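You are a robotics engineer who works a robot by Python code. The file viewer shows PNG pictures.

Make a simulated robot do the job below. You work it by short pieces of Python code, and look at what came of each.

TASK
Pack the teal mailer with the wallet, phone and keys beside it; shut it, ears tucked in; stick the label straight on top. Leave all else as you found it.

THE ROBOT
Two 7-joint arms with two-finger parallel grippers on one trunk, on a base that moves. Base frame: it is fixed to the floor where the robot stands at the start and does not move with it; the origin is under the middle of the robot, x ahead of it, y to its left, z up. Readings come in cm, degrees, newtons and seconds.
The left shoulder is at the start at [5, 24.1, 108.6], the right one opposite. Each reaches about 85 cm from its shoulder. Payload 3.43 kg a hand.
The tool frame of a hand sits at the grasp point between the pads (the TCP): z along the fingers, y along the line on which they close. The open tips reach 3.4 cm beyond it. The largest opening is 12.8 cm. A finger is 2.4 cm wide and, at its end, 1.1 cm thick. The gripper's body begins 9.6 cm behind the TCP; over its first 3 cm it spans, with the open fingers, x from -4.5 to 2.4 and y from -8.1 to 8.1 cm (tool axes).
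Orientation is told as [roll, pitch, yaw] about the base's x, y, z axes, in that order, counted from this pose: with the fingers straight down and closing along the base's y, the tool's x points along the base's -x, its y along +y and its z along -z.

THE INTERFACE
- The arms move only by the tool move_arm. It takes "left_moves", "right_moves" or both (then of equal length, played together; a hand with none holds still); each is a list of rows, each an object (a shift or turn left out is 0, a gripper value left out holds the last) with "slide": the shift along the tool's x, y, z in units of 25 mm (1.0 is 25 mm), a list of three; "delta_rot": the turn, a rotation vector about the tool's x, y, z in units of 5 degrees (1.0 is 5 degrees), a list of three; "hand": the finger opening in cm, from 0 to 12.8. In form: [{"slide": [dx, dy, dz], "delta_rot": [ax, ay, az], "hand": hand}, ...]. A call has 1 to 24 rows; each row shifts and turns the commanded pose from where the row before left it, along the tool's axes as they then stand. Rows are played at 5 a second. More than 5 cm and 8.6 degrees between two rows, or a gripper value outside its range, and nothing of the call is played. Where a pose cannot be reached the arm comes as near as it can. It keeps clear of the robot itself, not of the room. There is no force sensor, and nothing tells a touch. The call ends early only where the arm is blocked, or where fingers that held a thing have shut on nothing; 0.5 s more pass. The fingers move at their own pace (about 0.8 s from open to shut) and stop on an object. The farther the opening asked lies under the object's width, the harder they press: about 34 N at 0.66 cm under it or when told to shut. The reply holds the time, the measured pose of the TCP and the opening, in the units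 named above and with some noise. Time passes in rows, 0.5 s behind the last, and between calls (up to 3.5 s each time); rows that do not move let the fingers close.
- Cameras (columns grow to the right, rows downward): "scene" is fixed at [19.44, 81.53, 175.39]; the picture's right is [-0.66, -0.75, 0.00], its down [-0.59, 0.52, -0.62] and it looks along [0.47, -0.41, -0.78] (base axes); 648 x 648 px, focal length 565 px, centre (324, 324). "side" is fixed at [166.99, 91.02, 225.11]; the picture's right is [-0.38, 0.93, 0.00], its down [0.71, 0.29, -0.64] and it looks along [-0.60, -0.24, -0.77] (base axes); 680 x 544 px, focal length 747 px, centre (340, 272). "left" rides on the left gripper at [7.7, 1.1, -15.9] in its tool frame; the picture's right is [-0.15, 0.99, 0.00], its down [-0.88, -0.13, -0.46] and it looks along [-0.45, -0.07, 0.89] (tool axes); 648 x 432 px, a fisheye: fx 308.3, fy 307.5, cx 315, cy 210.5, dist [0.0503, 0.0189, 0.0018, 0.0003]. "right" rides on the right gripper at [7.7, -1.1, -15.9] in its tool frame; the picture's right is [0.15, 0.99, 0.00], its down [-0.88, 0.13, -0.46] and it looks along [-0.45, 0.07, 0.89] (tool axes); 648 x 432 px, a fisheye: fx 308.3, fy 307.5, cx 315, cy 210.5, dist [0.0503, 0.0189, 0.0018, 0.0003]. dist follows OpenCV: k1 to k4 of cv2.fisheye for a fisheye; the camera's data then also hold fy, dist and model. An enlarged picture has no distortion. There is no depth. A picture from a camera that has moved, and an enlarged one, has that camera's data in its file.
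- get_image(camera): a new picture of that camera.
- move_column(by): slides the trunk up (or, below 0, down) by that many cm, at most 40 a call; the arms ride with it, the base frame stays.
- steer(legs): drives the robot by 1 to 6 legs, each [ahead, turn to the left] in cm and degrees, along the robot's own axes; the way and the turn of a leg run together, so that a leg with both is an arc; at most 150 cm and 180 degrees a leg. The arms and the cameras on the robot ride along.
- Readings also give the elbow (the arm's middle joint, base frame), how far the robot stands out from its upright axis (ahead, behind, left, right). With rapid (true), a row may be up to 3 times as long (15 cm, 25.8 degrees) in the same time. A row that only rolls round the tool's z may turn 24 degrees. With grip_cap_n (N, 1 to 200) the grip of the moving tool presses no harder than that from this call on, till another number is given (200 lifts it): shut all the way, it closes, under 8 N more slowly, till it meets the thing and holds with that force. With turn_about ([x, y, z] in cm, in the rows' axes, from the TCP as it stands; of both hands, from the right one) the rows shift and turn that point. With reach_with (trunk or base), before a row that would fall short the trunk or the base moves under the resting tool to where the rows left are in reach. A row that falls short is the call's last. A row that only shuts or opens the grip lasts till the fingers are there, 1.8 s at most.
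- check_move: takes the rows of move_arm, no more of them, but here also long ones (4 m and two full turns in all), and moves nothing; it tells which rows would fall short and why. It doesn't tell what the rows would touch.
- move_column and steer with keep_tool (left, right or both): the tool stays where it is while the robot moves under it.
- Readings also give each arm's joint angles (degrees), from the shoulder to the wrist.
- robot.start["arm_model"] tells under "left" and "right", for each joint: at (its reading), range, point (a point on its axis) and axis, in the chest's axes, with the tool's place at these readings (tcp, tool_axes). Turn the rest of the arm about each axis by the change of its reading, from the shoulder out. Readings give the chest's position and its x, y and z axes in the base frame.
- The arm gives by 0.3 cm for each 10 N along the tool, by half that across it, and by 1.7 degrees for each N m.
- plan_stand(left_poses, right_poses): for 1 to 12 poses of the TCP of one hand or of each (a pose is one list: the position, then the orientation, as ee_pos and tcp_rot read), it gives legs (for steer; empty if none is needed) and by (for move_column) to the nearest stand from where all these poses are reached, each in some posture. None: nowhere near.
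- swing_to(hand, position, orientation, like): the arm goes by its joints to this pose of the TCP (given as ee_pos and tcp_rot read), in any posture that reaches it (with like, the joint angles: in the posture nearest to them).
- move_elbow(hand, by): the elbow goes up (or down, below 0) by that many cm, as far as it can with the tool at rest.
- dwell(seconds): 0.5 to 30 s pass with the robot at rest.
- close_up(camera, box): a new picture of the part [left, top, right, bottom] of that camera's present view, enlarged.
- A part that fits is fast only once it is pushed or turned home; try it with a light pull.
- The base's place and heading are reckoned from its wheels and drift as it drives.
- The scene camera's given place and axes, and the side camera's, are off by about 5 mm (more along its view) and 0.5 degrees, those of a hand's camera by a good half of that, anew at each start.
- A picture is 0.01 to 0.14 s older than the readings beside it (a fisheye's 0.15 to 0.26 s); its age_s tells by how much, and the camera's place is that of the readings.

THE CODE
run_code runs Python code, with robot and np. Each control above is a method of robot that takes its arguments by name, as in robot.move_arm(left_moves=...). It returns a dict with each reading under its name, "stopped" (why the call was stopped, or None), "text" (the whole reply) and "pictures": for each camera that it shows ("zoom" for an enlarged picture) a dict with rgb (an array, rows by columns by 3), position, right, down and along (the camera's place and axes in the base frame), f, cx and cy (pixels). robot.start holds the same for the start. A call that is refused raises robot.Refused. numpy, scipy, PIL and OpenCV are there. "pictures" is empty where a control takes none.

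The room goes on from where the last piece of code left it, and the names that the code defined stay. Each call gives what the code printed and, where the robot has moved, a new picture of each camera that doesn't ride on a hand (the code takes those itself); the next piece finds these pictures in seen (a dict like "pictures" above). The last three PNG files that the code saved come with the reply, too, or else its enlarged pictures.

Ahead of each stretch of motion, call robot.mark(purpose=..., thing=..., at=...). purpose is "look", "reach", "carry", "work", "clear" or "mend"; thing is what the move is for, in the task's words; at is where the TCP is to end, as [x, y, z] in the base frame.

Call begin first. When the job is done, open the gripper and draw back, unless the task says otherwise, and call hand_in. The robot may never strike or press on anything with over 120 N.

Request:
begin()

```text
The code runs in /workdir/runs/start0.
t: 0.0
left_ee_pos: [25.39, 27.25, 107.65]
left_tcp_rot: [0.0, 0.0, 0.0]
left_gripper_width: 12.78
left_joint angles: [5.0, 124.8, 34.4, 127.3, -38.9, 94.6, -130.8]
left_elbow: [5.21, 49.18, 127.47]
right_ee_pos: [36.8, 6.53, 100.59]
right_tcp_rot: [0.1, 0.0, -0.1]
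right_gripper_width: 12.79
right_joint angles: [103.8, 0.6, -76.1, 87.8, -76.4, 104.2, -89.4]
right_elbow: [34.9, -22.74, 116.45]
trunk travel left (down, up): [-25.8, 14.4]
robot x, y, heading: [0.04, 0.15, 0.2]
stands out: [41.9, 28.0, 56.2, 29.5]
chest position: [-0.02, 0.14, 108.51]
chest axes: [[1.0, 0.0, 0.0], [0.0, 1.0, 0.0], [0.0, 0.0, 1.0]]
at 0 s; pictures: scene, side
```

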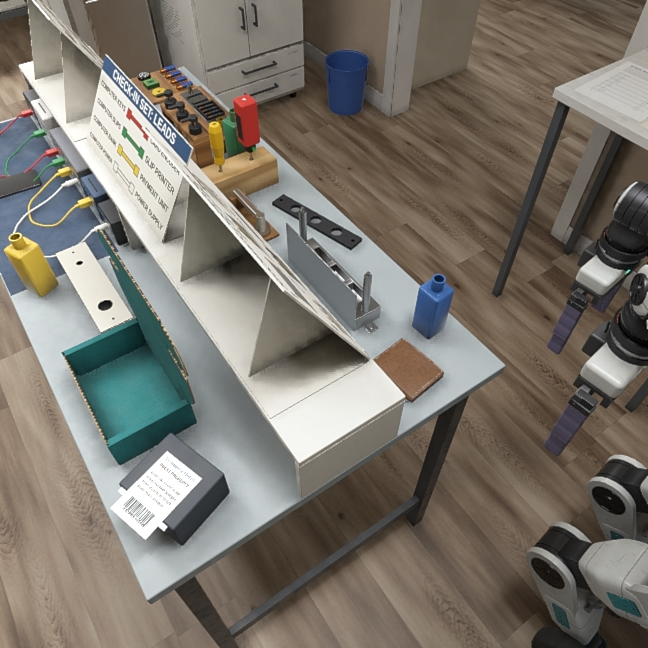

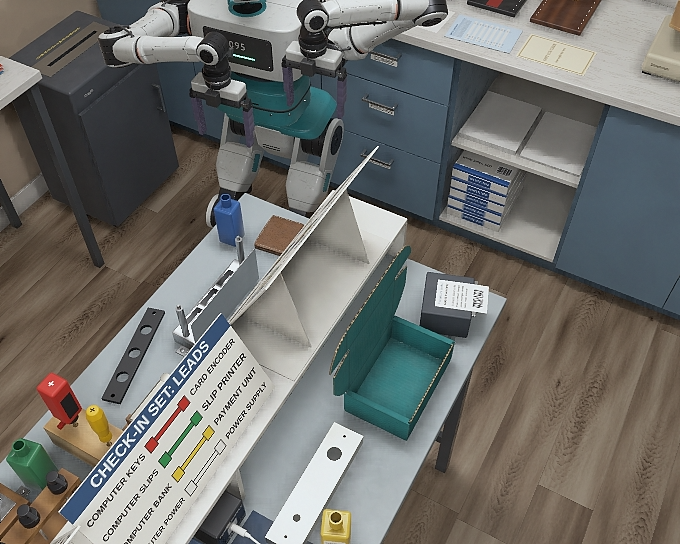

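```python
import numpy as np, cv2, json
from PIL import Image
print(robot.start.keys())
print(robot.start['text'])
print(json.dumps(robot.start['arm_model'],default=lambda o:np.array(o).tolist()))
for k,v in robot.start['pictures'].items():
    print(k,{a:b for a,b in v.items() if a!='rgb'})
def save(p,name):
    Image.fromarray(p['rgb']).save(name)
r=robot.close_up(camera='scene',box=[20,220,260,560]); save(r['pictures']['zoom'],'a.png')
r=robot.close_up(camera='side',box=[300,230,520,460]); save(r['pictures']['zoom'],'b.png')
print(r['text'])
```

```text
dict_keys(['stopped', 'text', 't', 'left_ee_pos', 'left_tcp_rot', 'left_gripper_width', 'left_joint angles', 'left_elbow', 'right_ee_pos', 'right_tcp_rot', 'right_gripper_width', 'right_joint angles', 'right_elbow', 'trunk travel left (down, up)', 'robot x, y, heading', 'stands out', 'chest position', 'chest axes', 'pictures', 'arm_model'])
t: 0.0
left_ee_pos: [25.39, 27.25, 107.65]
left_tcp_rot: [0.0, 0.0, 0.0]
left_gripper_width: 12.78
left_joint angles: [5.0, 124.8, 34.4, 127.3, -38.9, 94.6, -130.8]
left_elbow: [5.21, 49.18, 127.47]
right_ee_pos: [36.8, 6.53, 100.59]
right_tcp_rot: [0.1, 0.0, -0.1]
right_gripper_width: 12.79
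right_joint angles: [103.8, 0.6, -76.1, 87.8, -76.4, 104.2, -89.4]
right_elbow: [34.9, -22.74, 116.45]
trunk travel left (down, up): [-25.8, 14.4]
robot x, y, heading: [0.04, 0.15, 0.2]
stands out: [41.9, 28.0, 56.2, 29.5]
chest position: [-0.02, 0.14, 108.51]
chest axes: [[1.0, 0.0, 0.0], [0.0, 1.0, 0.0], [0.0, 0.0, 1.0]]
{"left": {"at": [4.96, 124.8, 34.38, 127.29, -38.91, 94.57, -130.82], "range": [[-66.0, 170.0], [-23.0, 147.0], [-147.0, 147.0], [2.0, 144.0], [-164.0, 164.0], [-115.0, 115.0], [-172.0, 172.0]], "point": [[5.0, 17.67, 0.0], [5.0, 24.11, 0.0], [4.54, 31.75, 5.29], [5.04, 48.93, 18.69], [12.17, 42.6, 21.01], [25.47, 27.22, 22.64], [25.47, 27.22, 17.14]], "axis": [[0.0, -1.0, 0.0], [0.9963, 0.0, 0.0864], [0.0493, -0.8211, -0.5686], [0.6211, 0.4711, -0.6264], [-0.6522, 0.7539, -0.0797], [0.7563, 0.6542, -0.0003], [0.0002, 0.0002, 1.0]], "slides": [false, false, false, false, false, false, false], "tcp": [25.46, 27.22, -0.96], "tool_axes": [[-1.0, -0.0008, 0.0002], [-0.0008, 1.0, -0.0002], [-0.0002, -0.0002, -1.0]]}, "right": {"at": [103.76, 0.6, -76.08, 87.79, -76.39, 104.2, -89.36], "range": [[-66.0, 170.0], [-23.0, 147.0], [-147.0, 147.0], [2.0, 144.0], [-164.0, 164.0], [-115.0, 115.0], [-172.0, 172.0]], "point": [[5.0, -17.68, 0.0], [5.0, -24.12, 0.0], [14.03, -24.21, 2.21], [35.01, -22.5, 7.84], [36.86, -13.29, 10.65], [36.66, 6.49, 15.65], [36.66, 6.49, 10.15]], "axis": [[0.0, -1.0, 0.0], [0.2378, 0.0, -0.9713], [0.9713, -0.0104, 0.2378], [-0.2333, -0.2406, 0.9422], [-0.0099, 0.9694, 0.2451], [-0.9999, -0.0101, -0.0003], [0.0003, -0.0002, -1.0]], "slides": [false, false, false, false, false, false, false], "tcp": [36.67, 6.49, -7.95], "tool_axes": [[-1.0, 0.001, -0.0003], [0.001, 1.0, -0.0002], [0.0003, -0.0002, -1.0]]}}
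scene {'position': array([ 19.44,  81.53, 175.39]), 'right': array([-0.6621, -0.7494,  0.    ]), 'down': array([-0.5852,  0.517 , -0.6247]), 'along': array([ 0.4682, -0.4136, -0.7809]), 'f': 565.4, 'cx': 324.0, 'cy': 324.0, 'age_s': 0.112}
right {'position': array([ 29.03,   5.33, 116.44]), 'right': array([-1.451e-01,  9.895e-01, -2.000e-04]), 'down': array([0.8808, 0.1293, 0.4555]), 'along': array([ 0.4507,  0.0659, -0.8903]), 'f': 308.3, 'cx': 315.0, 'cy': 210.5, 'fy': 307.5, 'dist': array([0.0503, 0.0189, 0.0018, 0.0003]), 'model': 'fisheye', 'age_s': 0.203}
left {'position': array([ 17.57,  28.26, 123.74]), 'right': array([ 0.1447,  0.9894, -0.0011]), 'down': array([ 0.8811, -0.1283,  0.455 ]), 'along': array([ 0.4502, -0.0668, -0.8904]), 'f': 308.3, 'cx': 315.0, 'cy': 210.5, 'fy': 307.5, 'dist': array([0.0503, 0.0189, 0.0018, 0.0003]), 'model': 'fisheye', 'age_s': 0.206}
side {'position': array([166.99,  91.02, 225.11]), 'right': array([-0.3767,  0.9263,  0.    ]), 'down': array([ 0.7093,  0.2884, -0.6432]), 'along': array([-0.5958, -0.2423, -0.7657]), 'f': 747.3, 'cx': 340.0, 'cy': 272.0, 'age_s': 0.095}
2.37 times; it has an f, cx and cy of its own
at 0 s; pictures: a.png, b.png
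```

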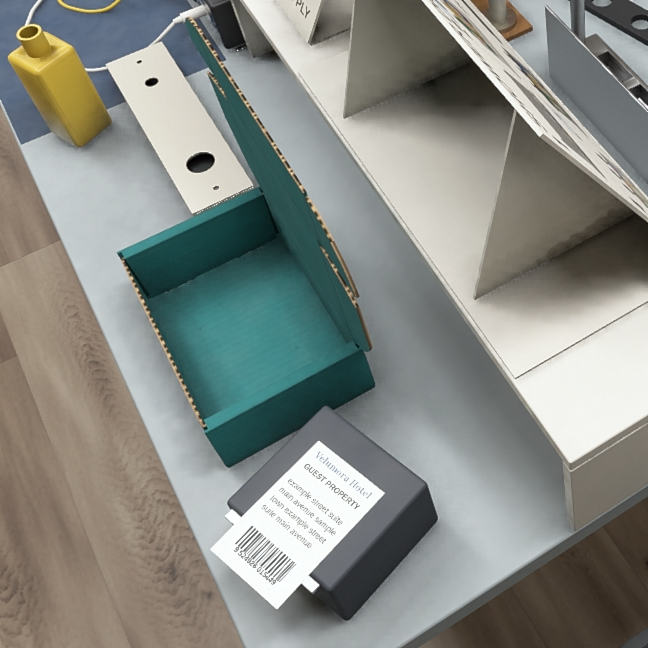

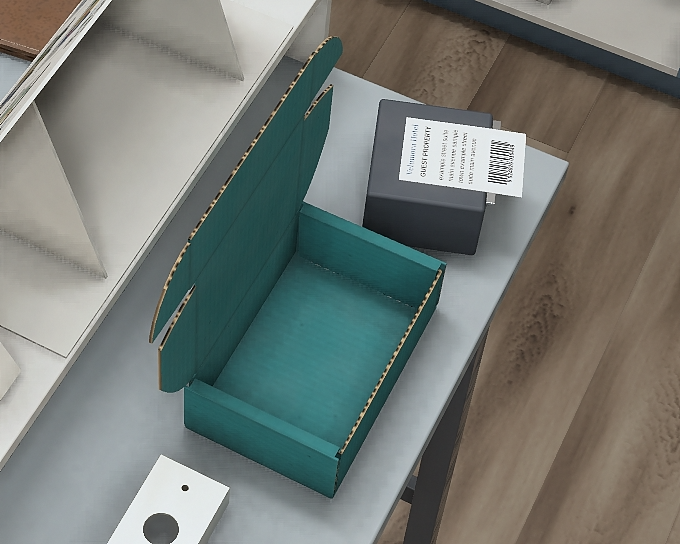

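```python
r=robot.close_up(camera='scene',box=[330,250,520,440]); save(r['pictures']['zoom'],'a.png')
r=robot.close_up(camera='side',box=[400,0,680,224]); save(r['pictures']['zoom'],'b.png')
a=robot.get_image(camera='left')['pictures']['left']['rgb']; b=robot.get_image(camera='right')['pictures']['right']['rgb']
Image.fromarray(np.vstack([a,b])).save('c.png')
```

```text
at 0 s; pictures: a.png, b.png, c.png
```

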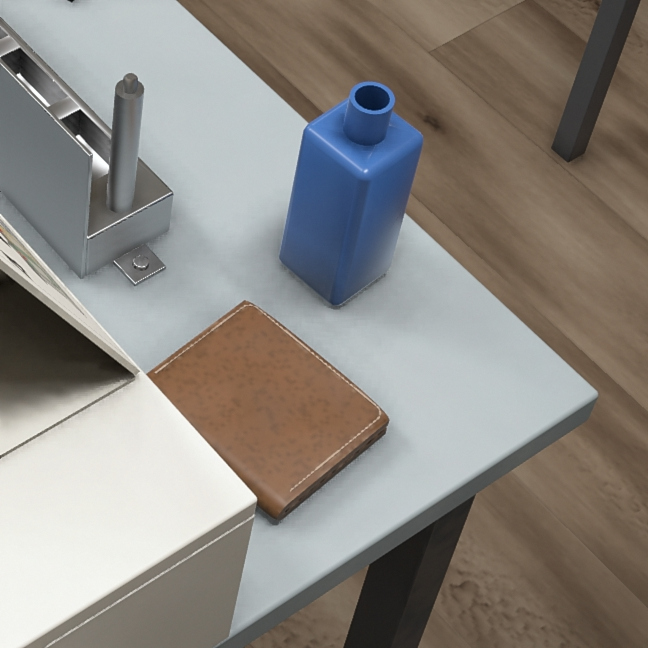

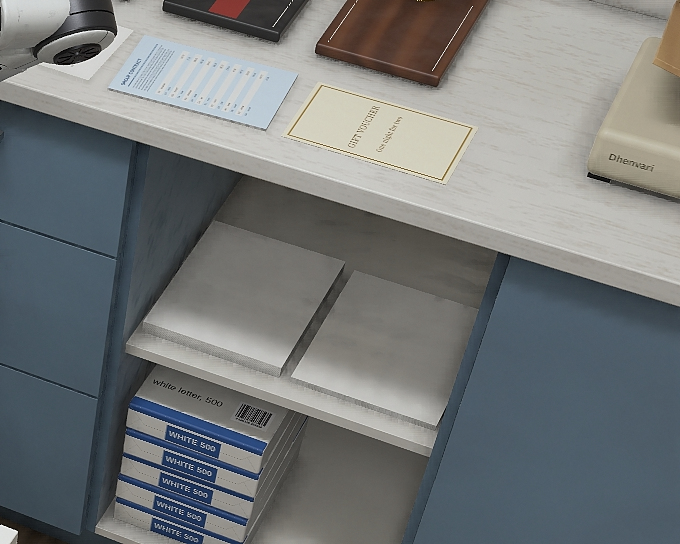

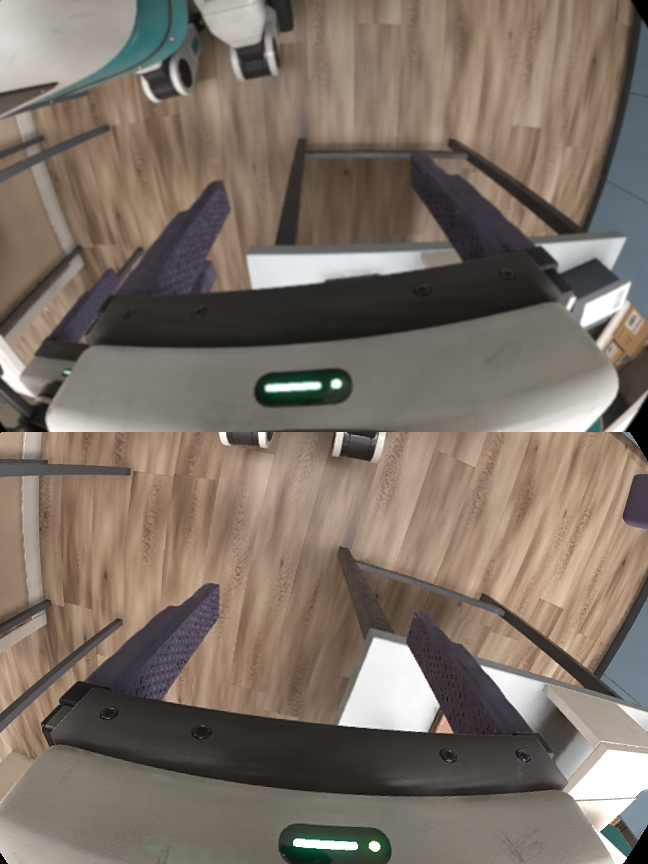

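```python
S=robot.start['pictures']['scene']; D=robot.start['pictures']['side']
def ray(p,u,v):
    if p.get('model')=='fisheye':
        K=np.array([[p['f'],0,p['cx']],[0,p['fy'],p['cy']],[0,0,1]])
        x,y=cv2.fisheye.undistortPoints(np.array([[[u,v]]],float),K,np.array(p['dist']))[0,0]
    else:
        x=(u-p['cx'])/p['f']; y=(v-p['cy'])/p.get('fy',p['f'])
    d=np.array(p['along'])+x*np.array(p['right'])+y*np.array(p['down'])
    return np.array(p['position'],float), d/np.linalg.norm(d)
def tri(*obs):
    A=np.zeros((3,3));b=np.zeros(3);rs=[]
    for p,u,v in obs:
        o,d=ray(p,u,v);M=np.eye(3)-np.outer(d,d);A+=M;b+=M@o;rs.append((o,M))
    X=np.linalg.solve(A,b)
    return X.round(2),round(max(np.linalg.norm(M@(X-o)) for o,M in rs),2)
def onz(p,u,v,z):
    o,d=ray(p,u,v); return (o+d*(z-o[2])/d[2]).round(2)
def proj(p,X):
    d=np.array(X,float)-p['position']; x,y,z=d@p['right'],d@p['down'],d@p['along']
    if p.get('model')=='fisheye':
        r=np.hypot(x,y); th=np.arctan2(r,z);k=p['dist']; td=th*(1+k[0]*th**2+k[1]*th**4+k[2]*th**6+k[3]*th**8)
        return np.array([p['cx']+p['f']*td*x/r,p['cy']+p['fy']*td*y/r])
    return np.array([p['cx']+p['f']*x/z,p['cy']+p.get('fy',p['f'])*y/z])
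print('table corner L',tri((S,148,598),(D,506,296)))
print('table corner R',tri((S,504,366),(D,243,193)))
print('riser corner',tri((S,299,464),(D,407,218)))
print('riser corner2',onz(S,404,398,88))
r=robot.close_up(camera='side',box=[190,170,370,314]); save(r['pictures']['zoom'],'a.png')
r=robot.close_up(camera='scene',box=[0,40,200,240]); save(r['pictures']['zoom'],'b.png')
r=robot.close_up(camera='scene',box=[120,40,380,300]); save(r['pictures']['zoom'],'c.png')
```

```text
table corner L (array([51.42, 86.75, 86.79]), np.float64(0.53))
table corner R (array([42.82, 13.28, 85.08]), np.float64(1.01))
riser corner (array([48.15, 60.27, 99.37]), np.float64(0.72))
riser corner2 [49.62 35.74 88.  ]
at 0 s; pictures: a.png, b.png, c.png
```

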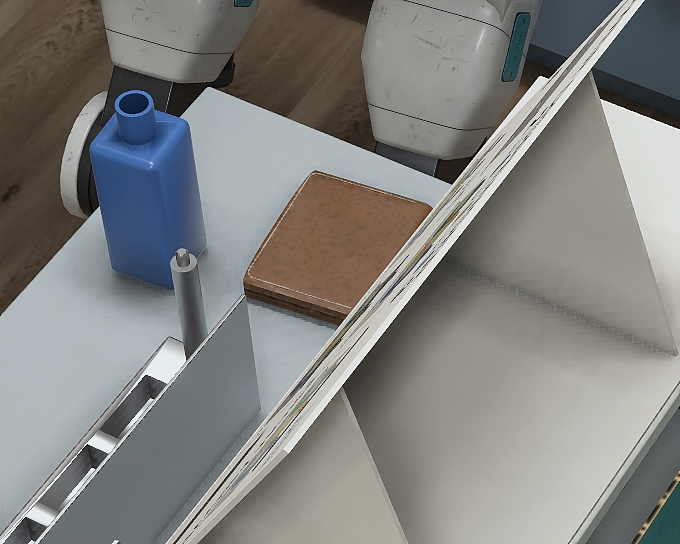

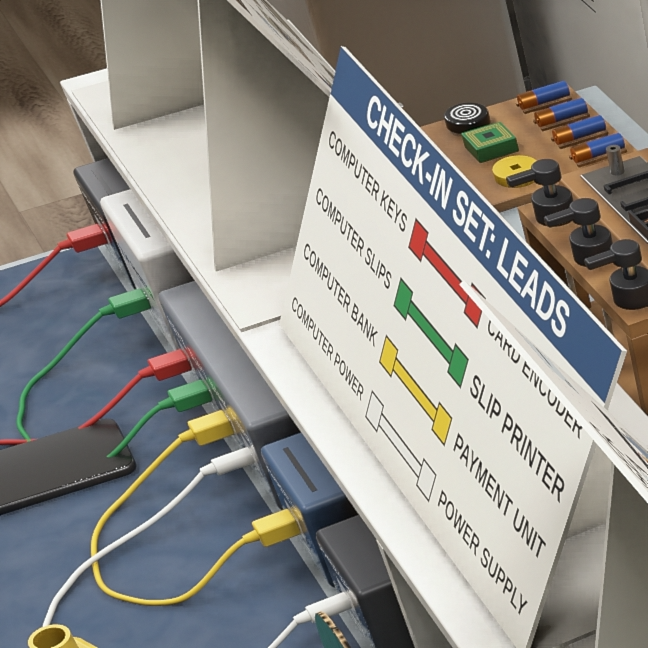

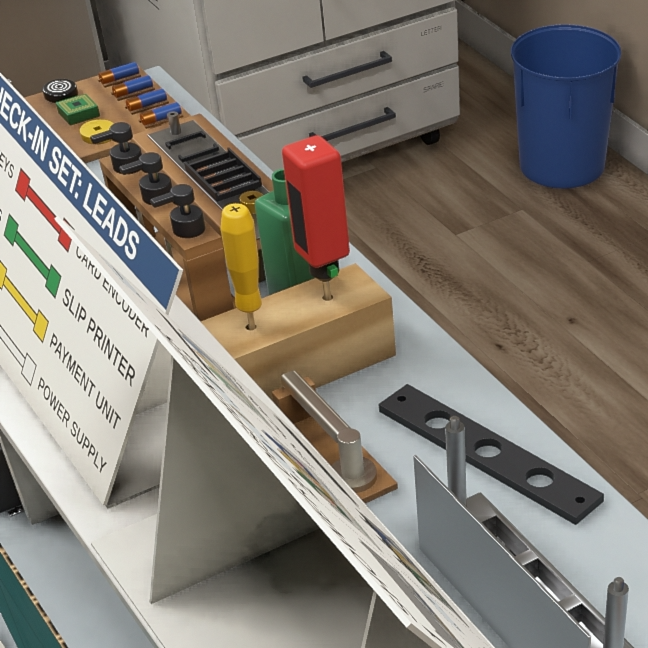

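```python
r=robot.close_up(camera='scene',box=[0,120,110,230]); save(r['pictures']['zoom'],'a.png')
r=robot.close_up(camera='side',box=[170,390,362,544]); save(r['pictures']['zoom'],'b.png')
r=robot.close_up(camera='side',box=[0,300,305,544]); save(r['pictures']['zoom'],'c.png')
for n,uv in dict(phone=(15,183),tabfar=(0,121),tabL=(0,275),tabL0=(148,598),tabR0=(504,366),tabRfar=(185,66),wallet=(410,369),box=(130,400),label=(150,500)).items():
    print(n,onz(S,*uv,86))
```

```text
phone [159.    62.52  86.  ]
tabfar [189.31  54.26  86.  ]
tabL [129.93  77.97  86.  ]
tabL0 [51.67 87.32 86.  ]
tabR0 [42.56 15.21 86.  ]
tabRfar [181.33  -2.35  86.  ]
wallet [53.98 29.18 86.  ]
box [83.18 72.54 86.  ]
label [64.33 79.51 86.  ]
at 0 s; pictures: a.png, b.png, c.png
```

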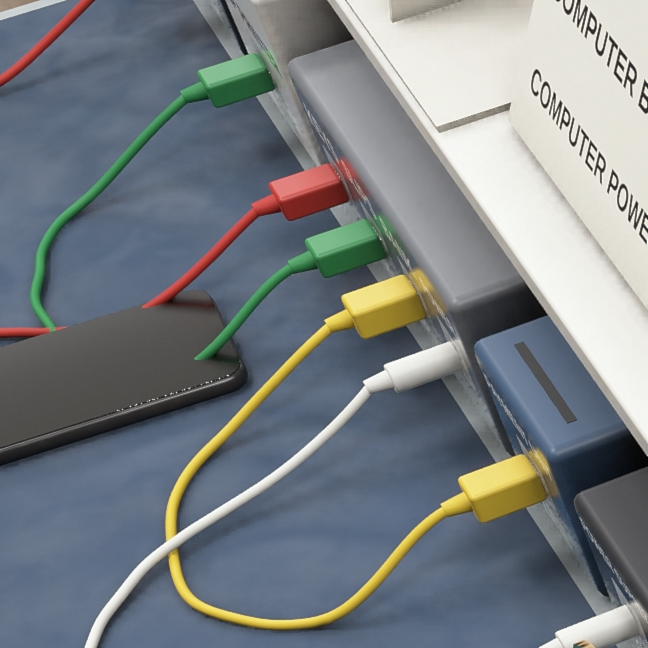

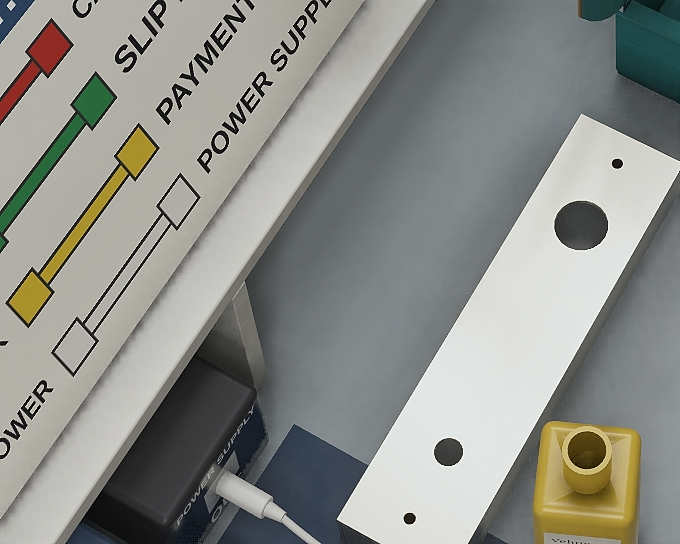

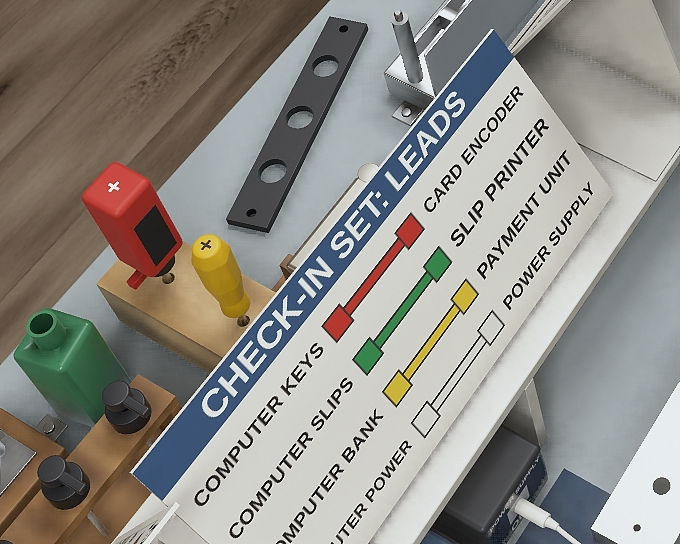

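```python
for n,uv in dict(c1=(440,222),c2=(555,268),c3=(679,318),c0=(178,128),shred=(178,170),shred2=(118,226),tleg=(100,266),tabLleg=(441,470)).items():
    print(n,onz(D,*uv,0))
for n,uv in dict(ct1=(400,38),ct2=(679,132),t2=(42,72)).items():
    print(n,onz(D,*uv,90))
for n,uv in dict(bin=(346,110),cab=(298,98),wall=(395,118),leg2=(498,293),wall2=(555,250),legR=(412,522)).items():
    print(n,onz(S,*uv,0))
# top-down mosaics
def topdown(p,z,x0,x1,y0,y1,s):
    xs=np.arange(x1,x0,-1/s); ys=np.arange(y1,y0,-1/s)
    X,Y=np.meshgrid(xs,ys,indexing='ij')
    d=np.stack([X,Y,np.full_like(X,z)],-1)-p['position']
    x,y,zz=d@p['right'],d@p['down'],d@p['along']
    if p.get('model')=='fisheye':
        r=np.hypot(x,y)+1e-9; th=np.arctan2(r,zz);k=p['dist']; td=th*(1+k[0]*th**2+k[1]*th**4+k[2]*th**6+k[3]*th**8)
        u=p['cx']+p['f']*td*x/r; v=p['cy']+p['fy']*td*y/r
    else:
        u=p['cx']+p['f']*x/zz; v=p['cy']+p.get('fy',p['f'])*y/zz; u[zz<0]=-1
    return cv2.remap(np.ascontiguousarray(p['rgb']),u.astype('f4'),v.astype('f4'),cv2.INTER_LINEAR)
Image.fromarray(np.hstack([topdown(S,86,30,200,-20,100,4),topdown(D,86,30,200,-20,100,4)])).save('a.png')
r=robot.close_up(camera='left',box=[480,200,648,400]); save(r['pictures']['zoom'],'b.png')
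r=robot.close_up(camera='right',box=[380,180,648,400]); save(r['pictures']['zoom'],'c.png')
```

```text
c1 [-49.09  48.14  -0.  ]
c2 [-42.09  97.71  -0.  ]
c3 [-35.12 145.71   0.  ]
c0 [-61.3 -83.9   0. ]
shred [-35.89 -69.19  -0.  ]
shred2 [  3.44 -74.91   0.  ]
tleg [ 24.76 -69.44  -0.  ]
tabLleg [56.67 81.23  0.  ]
ct1 [-36.08  29.19  90.  ]
ct2 [-21.39 116.96  90.  ]
t2 [ 22.35 -65.78  90.  ]
bin [ 233.32 -124.14    0.  ]
cab [ 261.32 -111.89    0.  ]
wall [ 209.09 -139.12    0.  ]
leg2 [ 89.09 -76.46   0.  ]
wall2 [  88.25 -116.01    0.  ]
legR [47.55 20.27  0.  ]
at 0 s; pictures: a.png, b.png, c.png
```

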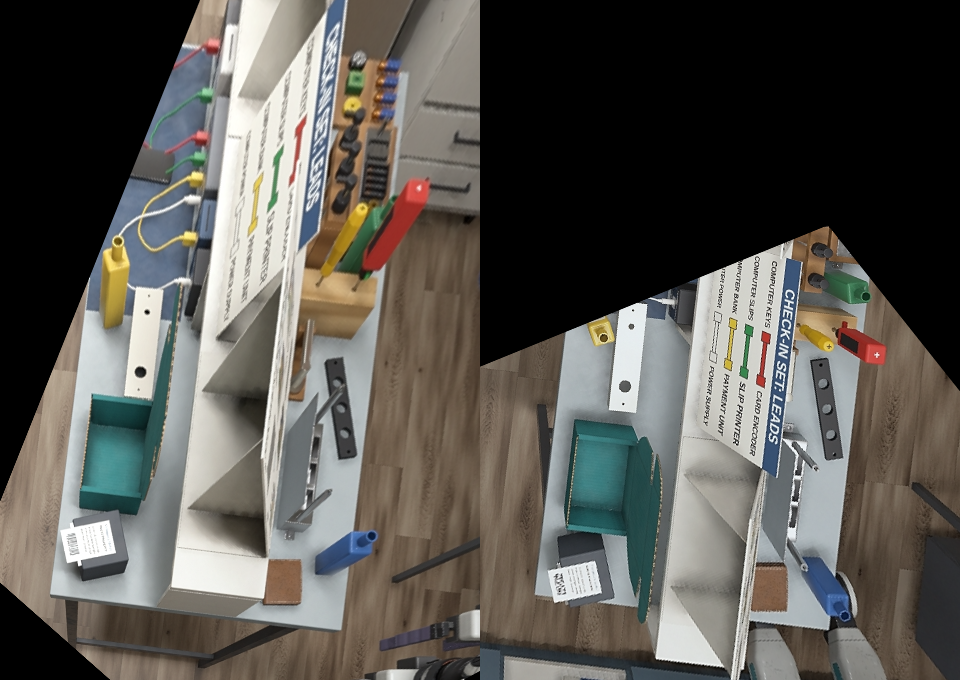

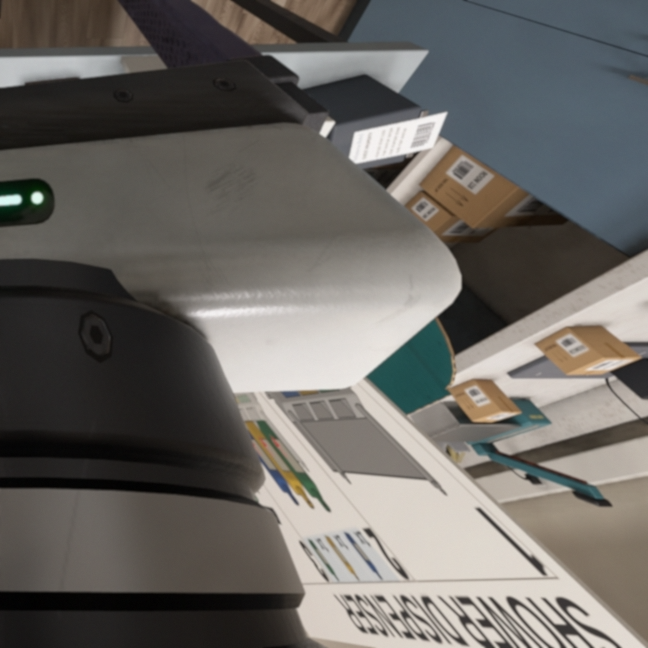

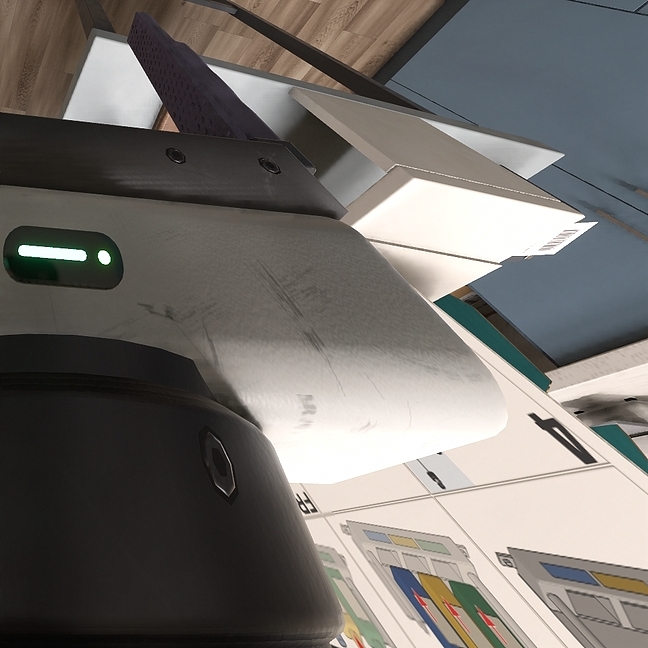

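```python
L0=robot.start['pictures']['left']; R0=robot.start['pictures']['right']
for uv in [(597,228),(610,180),(622,120),(632,40)]: print(uv,onz(L0,*uv,0))
Z={}
def zoom(cam,box,name):
    r=robot.close_up(camera=cam,box=[int(b) for b in box]); p=r['pictures']['zoom']; Z[name]=p; save(p,name+'.png'); return p
zoom('scene',[50,330,200,480],'s1')
zoom('scene',[70,220,220,370],'s2')
zoom('side',[315,320,465,440],'d1')
```

```text
(597, 228) [116.72 186.98   0.  ]
(610, 180) [ 84.96 186.64   0.  ]
(622, 120) [ 50.4  186.38   0.  ]
(632, 40) [  9.18 186.92   0.  ]
at 0 s; pictures: s1.png, s2.png, d1.png
```

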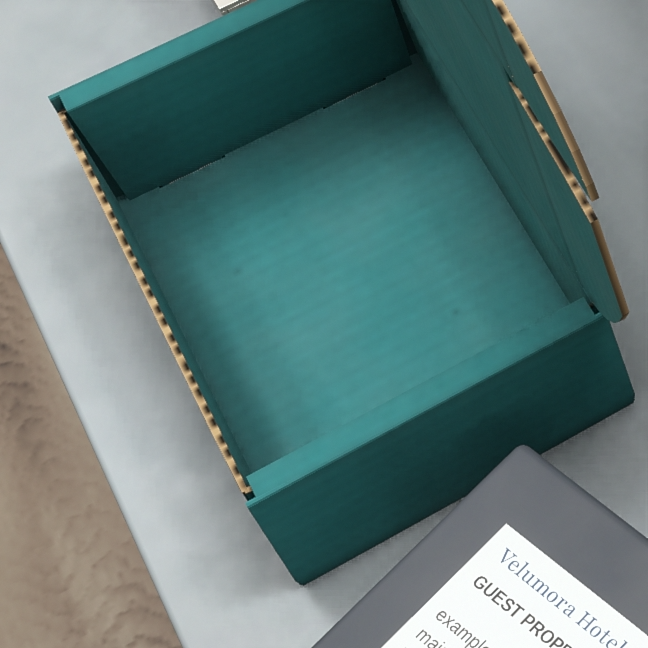

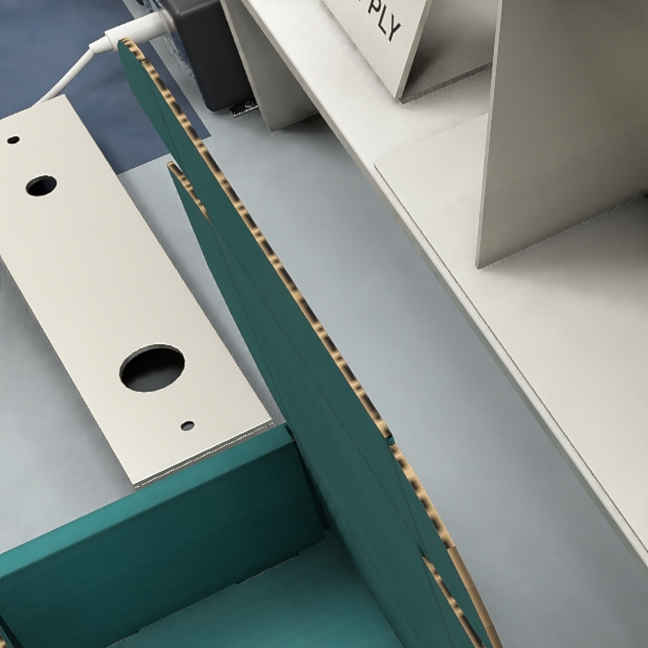

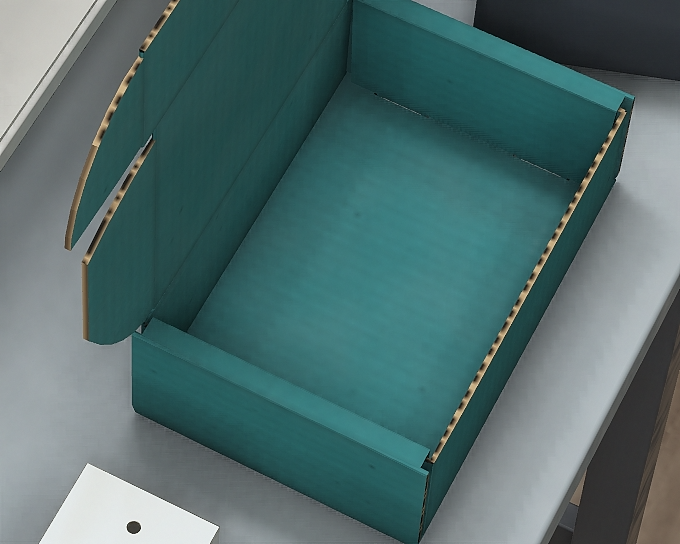

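```python
zoom('side',[370,235,520,355],'d2')
zoom('scene',[100,425,240,565],'s3')
zoom('scene',[350,320,460,430],'s4')
```

```text
at 0 s; pictures: d2.png, s3.png, s4.png
```

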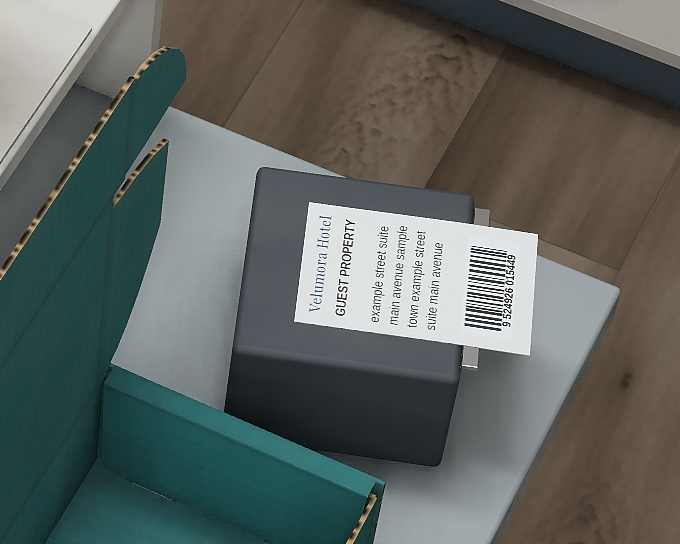

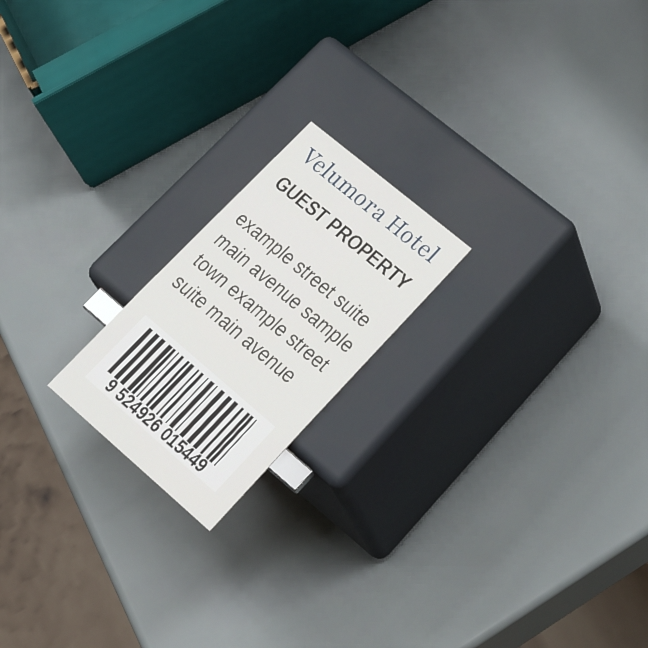

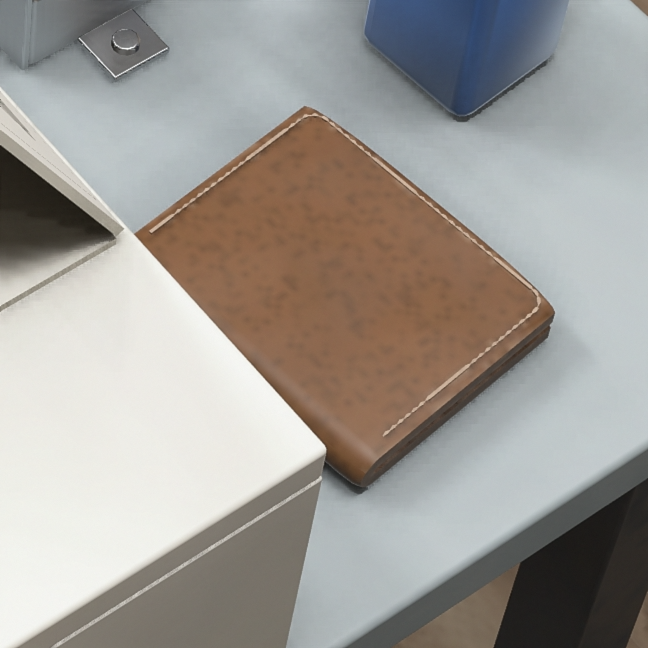

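```python
s1,s2,s3,s4,d1,d2=[Z[k] for k in ['s1','s2','s3','s4','d1','d2']]
d3=zoom('side',[190,170,370,314],'d3')
P={}
def T(n,*o):
    X,e=tri(*o);P[n]=X;print(n,X,e)
T('box top front near',(s1,248,502),(d1,634,98))
T('box top front far',(s1,50,96),(d1,427,471))
T('box inner top back near',(s1,583,298),(d2,110,366))
T('box bottom front near',(s1,300,585),(d1,617,178))
T('floor back far',(s1,415,58),(d1,160,375))
T('label TL',(s3,312,121),(d2,294,322))
T('label TR',(s3,471,249),(d2,309,202))
T('label BL',(s3,47,385),(d2,530,355))
T('label BR',(s3,211,531),(d2,538,234))
T('flap top near',(s2,390,438),(d2,92,139))
T('flap top far',(s2,150,66),(d1,143,53))
T('dust far top inner',(s2,210,218),(d1,153,140))
T('dust far top outer',(s2,169,162),(d1,86,262))
T('dust near top inner',(s2,426,558),(d2,115,203))
T('dust near top outer',(s1,596,221),(d2,166,140))
T('wallet c1',(s4,305,107),(d3,244,280))
T('wallet c2',(s4,553,309),(d3,314,171))
T('blue bottle top',(S,439,279),(d3,134,102))
T('table corner R',(S,505,366),(d3,208,87))
T('table corner L',(S,147,598),(d2,620,288))
T('riser R corner',(s4,326,452),(d3,541,77))
```

```text
box top front near [73.   79.77 93.06] 0.43
box top front far [95.26 77.03 92.94] 0.44
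box inner top back near [71.89 65.73 93.65] 0.58
box bottom front near [72.94 79.79 86.15] 0.49
floor back far [91.96 63.35 86.85] 0.51
label TL [65.75 73.04 93.41] 0.5
label TR [58.29 71.51 93.51] 0.55
label BL [63.39 84.23 93.52] 0.48
label BR [55.92 82.66 93.54] 0.49
flap top near [ 73.7   64.56 111.85] 0.7
flap top far [ 93.2   62.7  113.83] 0.42
dust far top inner [ 92.38  62.92 106.6 ] 0.46
dust far top outer [ 98.04  62.19 105.  ] 0.45
dust near top inner [ 72.56  65.34 106.66] 0.48
dust near top outer [ 66.84  65.95 105.1 ] 0.5
wallet c1 [59.64 25.01 87.23] 0.65
wallet c2 [48.83 24.94 87.18] 0.64
blue bottle top [ 58.74  18.07 100.02] 0.68
table corner R [42.63 13.61 85.27] 0.75
table corner L [51.69 86.98 86.29] 0.43
riser R corner [45.87 40.51 99.04] 0.61
at 0 s; pictures: d3.png
```

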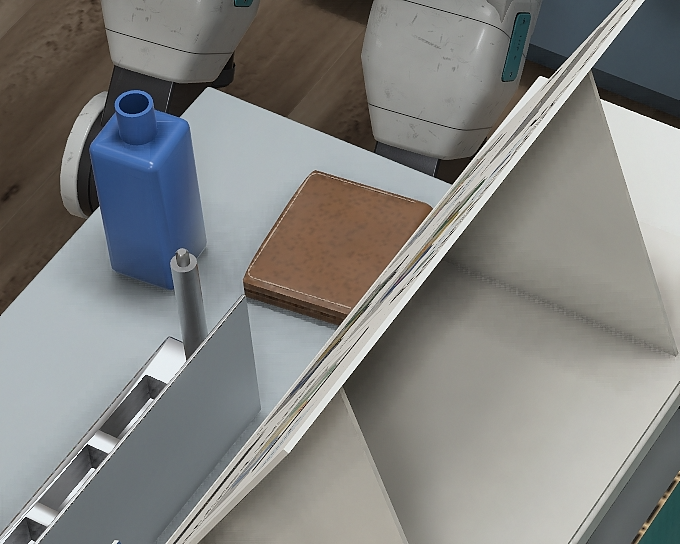

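```python
zoom('side',[0,20,125,120],'a')
zoom('side',[430,0,680,200],'b')
zoom('scene',[538,40,648,150],'c')
```

```text
at 0 s; pictures: a.png, b.png, c.png
```

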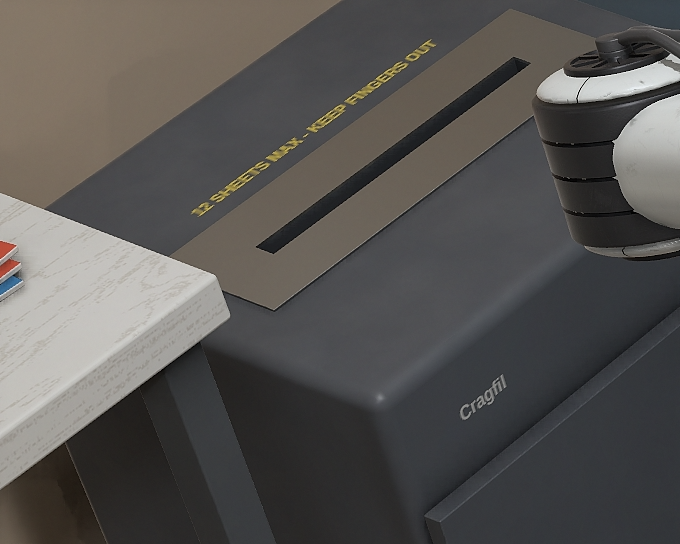

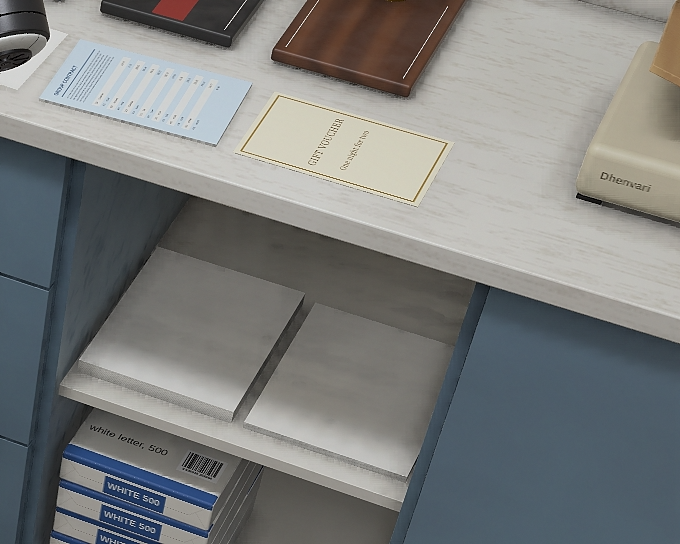

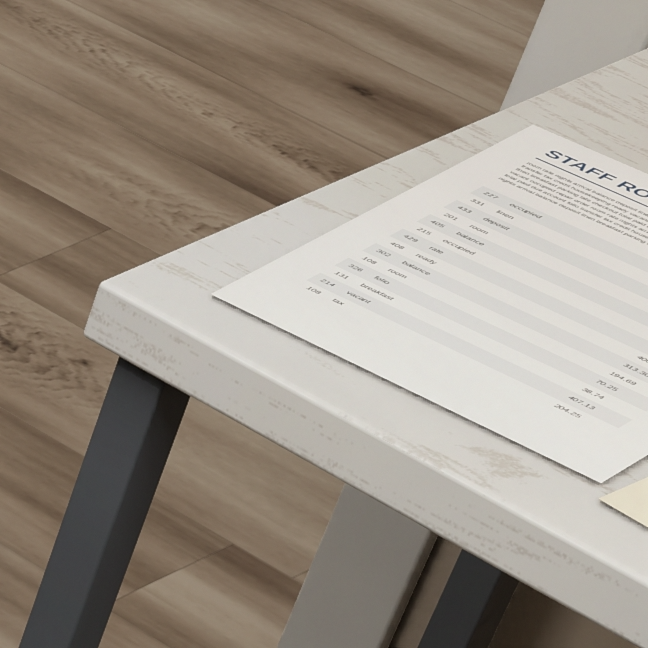

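```python
zoom('scene',[125,55,235,165],'a')
zoom('scene',[200,150,330,280],'b')
zoom('side',[0,424,150,544],'c')
```

```text
at 0 s; pictures: a.png, b.png, c.png
```

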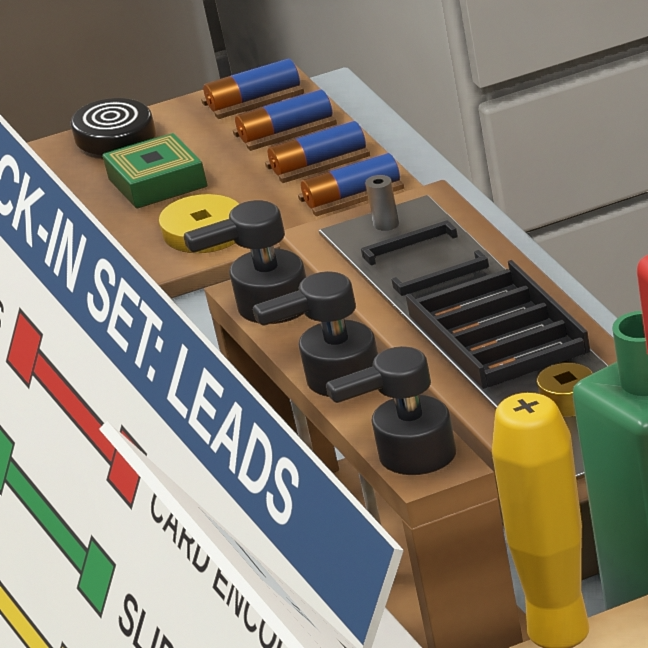

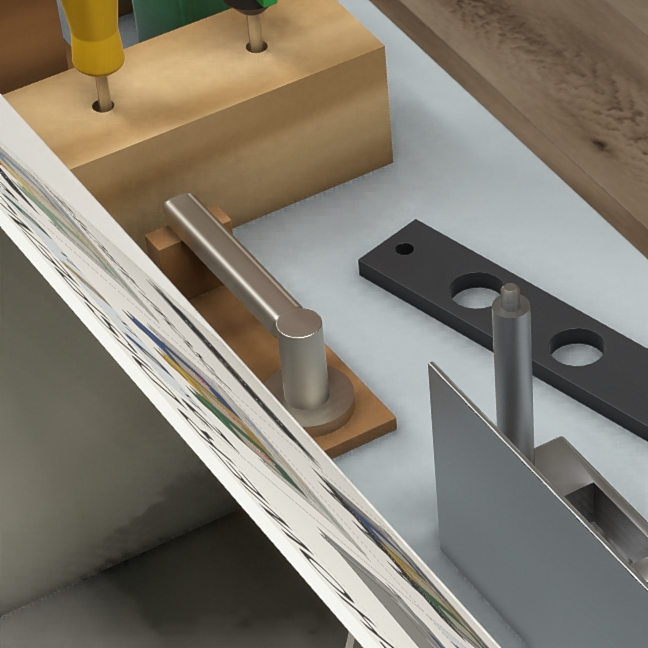

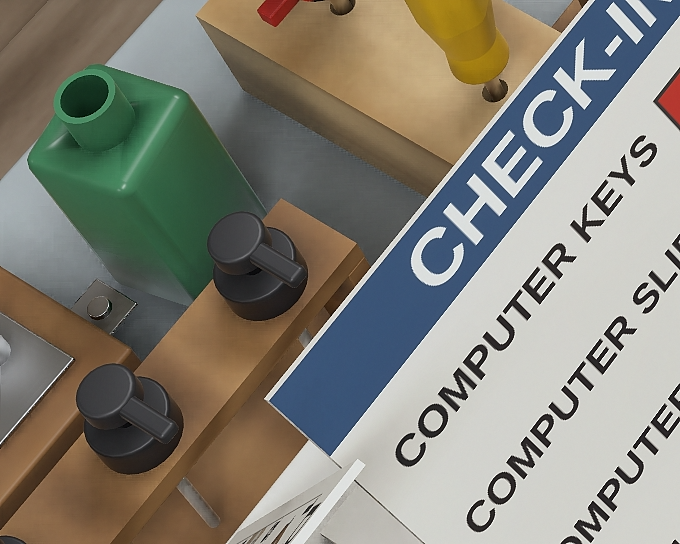

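```python
from scipy.spatial.transform import Rotation as Rot, Slerp
RD=np.diag([-1.,1,-1])
def R_(r,p,y): return Rot.from_euler('xyz',[r,p,y],degrees=True).as_matrix()@RD
def rpy(R): return Rot.from_matrix(R@RD).as_euler('xyz',degrees=True).round(1)
st=dict(robot.start)
CMD={}
def meas(h): return np.array(st[h+'_ee_pos'],float),R_(*st[h+'_tcp_rot'])
def sync(*hs):
    for h in hs or ('left','right'): CMD[h]=meas(h)
sync()
def upd(r,show=True):
    st.update({k:v for k,v in r.items() if k!='pictures'})
    if show:
        print('t',st['t'],'stopped',r['stopped'],'base',st['robot x, y, heading'],'chest z',st['chest position'][2])
        for h in ('left','right'): print(' ',h,st[h+'_ee_pos'],st[h+'_tcp_rot'],'w',st[h+'_gripper_width'],'q',st[h+'_joint angles'],'elb',st[h+'_elbow'])
    return r
def poses_to_rows(p0,R0,seq):
    rows=[]
    for p,R,g in seq:
        row={'slide':(R0.T@(p-p0)/2.5).tolist(),'delta_rot':(np.degrees(Rot.from_matrix(R0.T@R).as_rotvec())/5).tolist()}
        if g is not None: row['hand']=float(np.clip(g,0,12.8))
        rows.append(row);p0,R0=p,R
    return rows
def path(h,wps,v=4.0,w=7.0,n=None,blend=True,start=None):
    # wps: (pos,R or None,grip or None); eased, corners rounded
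    p0,R0=start or CMD[h]; ps=[p0];Rs=[R0];gs=[None]
    for wp in wps:
        ps.append(np.array(wp[0],float) if wp[0] is not None else ps[-1]);Rs.append(wp[1] if len(wp)>1 and wp[1] is not None else Rs[-1]);gs.append(wp[2] if len(wp)>2 else None)
    c=[0]
    for i in range(1,len(ps)):
        c.append(c[-1]+max(np.linalg.norm(ps[i]-ps[i-1])/v,np.degrees(Rot.from_matrix(Rs[i-1].T@Rs[i]).magnitude())/w,1e-3))
    c=np.array(c); N=n or int(np.ceil(c[-1]+1))
    wt=np.ones(N)
    if N>=3: wt[0]=.55;wt[-1]=.45
    s=np.minimum(np.cumsum(wt)/wt.sum()*c[-1],c[-1]); sl=Slerp(c,Rot.from_matrix(np.array(Rs)));ps=np.array(ps);out=[]
    for x in s:
        i=min(np.searchsorted(c,x-1e-9),len(c)-1)
        out.append((np.array([np.interp(x,c,ps[:,k]) for k in range(3)]),sl(x).as_matrix(),gs[i]))
    return out
def play(left=None,right=None,check=False,show=True,**kw):
    seqs={h:list(s) for h,s in (('left',left),('right',right)) if s}
    N=max(len(s) for s in seqs.values())
    for h,s in seqs.items(): s+= [(s[-1][0],s[-1][1],None)]*(N-len(s))
    if check:
        idx=np.unique(np.linspace(0,N-1,min(N,24)).round().astype(int))
        r=robot.check_move(**{h+'_moves':poses_to_rows(*CMD[h],[s[i] for i in idx]) for h,s in seqs.items()}); print(r['text']); return r
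    for i in range(0,N,24):
        r=robot.move_arm(**{h+'_moves':poses_to_rows(*CMD[h],s[i:i+24]) for h,s in seqs.items()},**kw)
        for h,s in seqs.items(): CMD[h]=s[i:i+24][-1][:2]
        upd(r,show and (i+24>=N or r['stopped']))
        if r['stopped']: print(r['text']); sync(*seqs); break
    for h in seqs:
        p,R=meas(h); print('  err',h,(p-CMD[h][0]).round(2),np.degrees(Rot.from_matrix(R@CMD[h][1].T).as_rotvec()).round(1))
    return r
def pic(cam,name):
    p=robot.get_image(camera=cam)['pictures'][cam]; Z[name]=p; save(p,name+'.png'); return p
seq=path('left',[((47,27.5,120),R_(0,-42,0))])
r=play(left=seq,check=True)
```

```text
every row is in reach
at 0 s; pictures: scene, side
```

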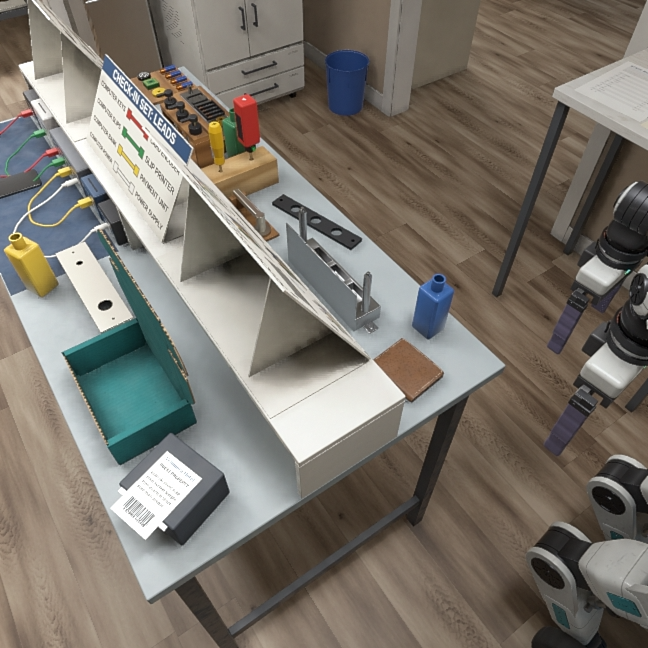

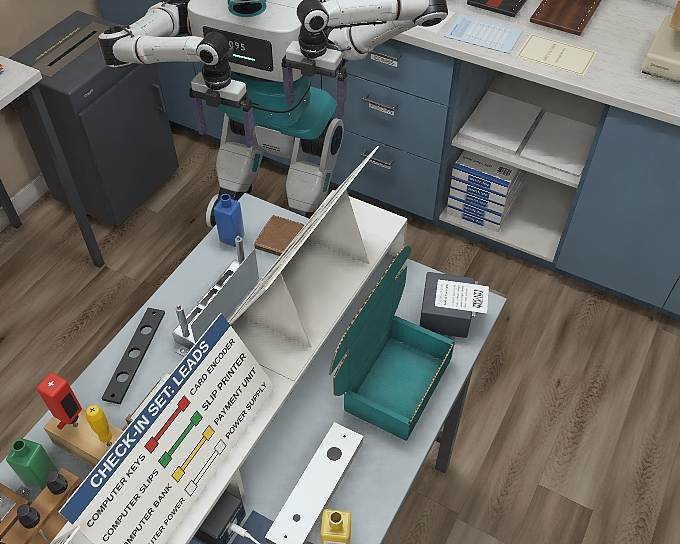

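```python
robot.mark(purpose='reach',thing='wallet',at=[54.3,29.5,89])
r=play(left=seq)
p=pic('left','l1')
zoom('left',[200,100,440,260],'l1z')
```

```text
t 2.0 stopped None base [0.04, 0.15, 0.2] chest z 108.51
  left [47.1, 27.62, 119.91] [-0.1, -41.9, 0.0] w 12.78 q [-4.3, 133.8, 39.5, 107.7, -65.5, 68.0, -136.5] elb [8.07, 45.71, 130.76]
  right [36.79, 6.53, 100.6] [0.1, 0.0, 0.0] w 12.79 q [103.8, 0.6, -76.1, 87.8, -76.4, 104.2, -89.4] elb [34.9, -22.74, 116.45]
  err left [ 0.1   0.12 -0.09] [-0.1  0.1 -0.1]
at 2 s; pictures: scene, side, l1.png, l1z.png
```

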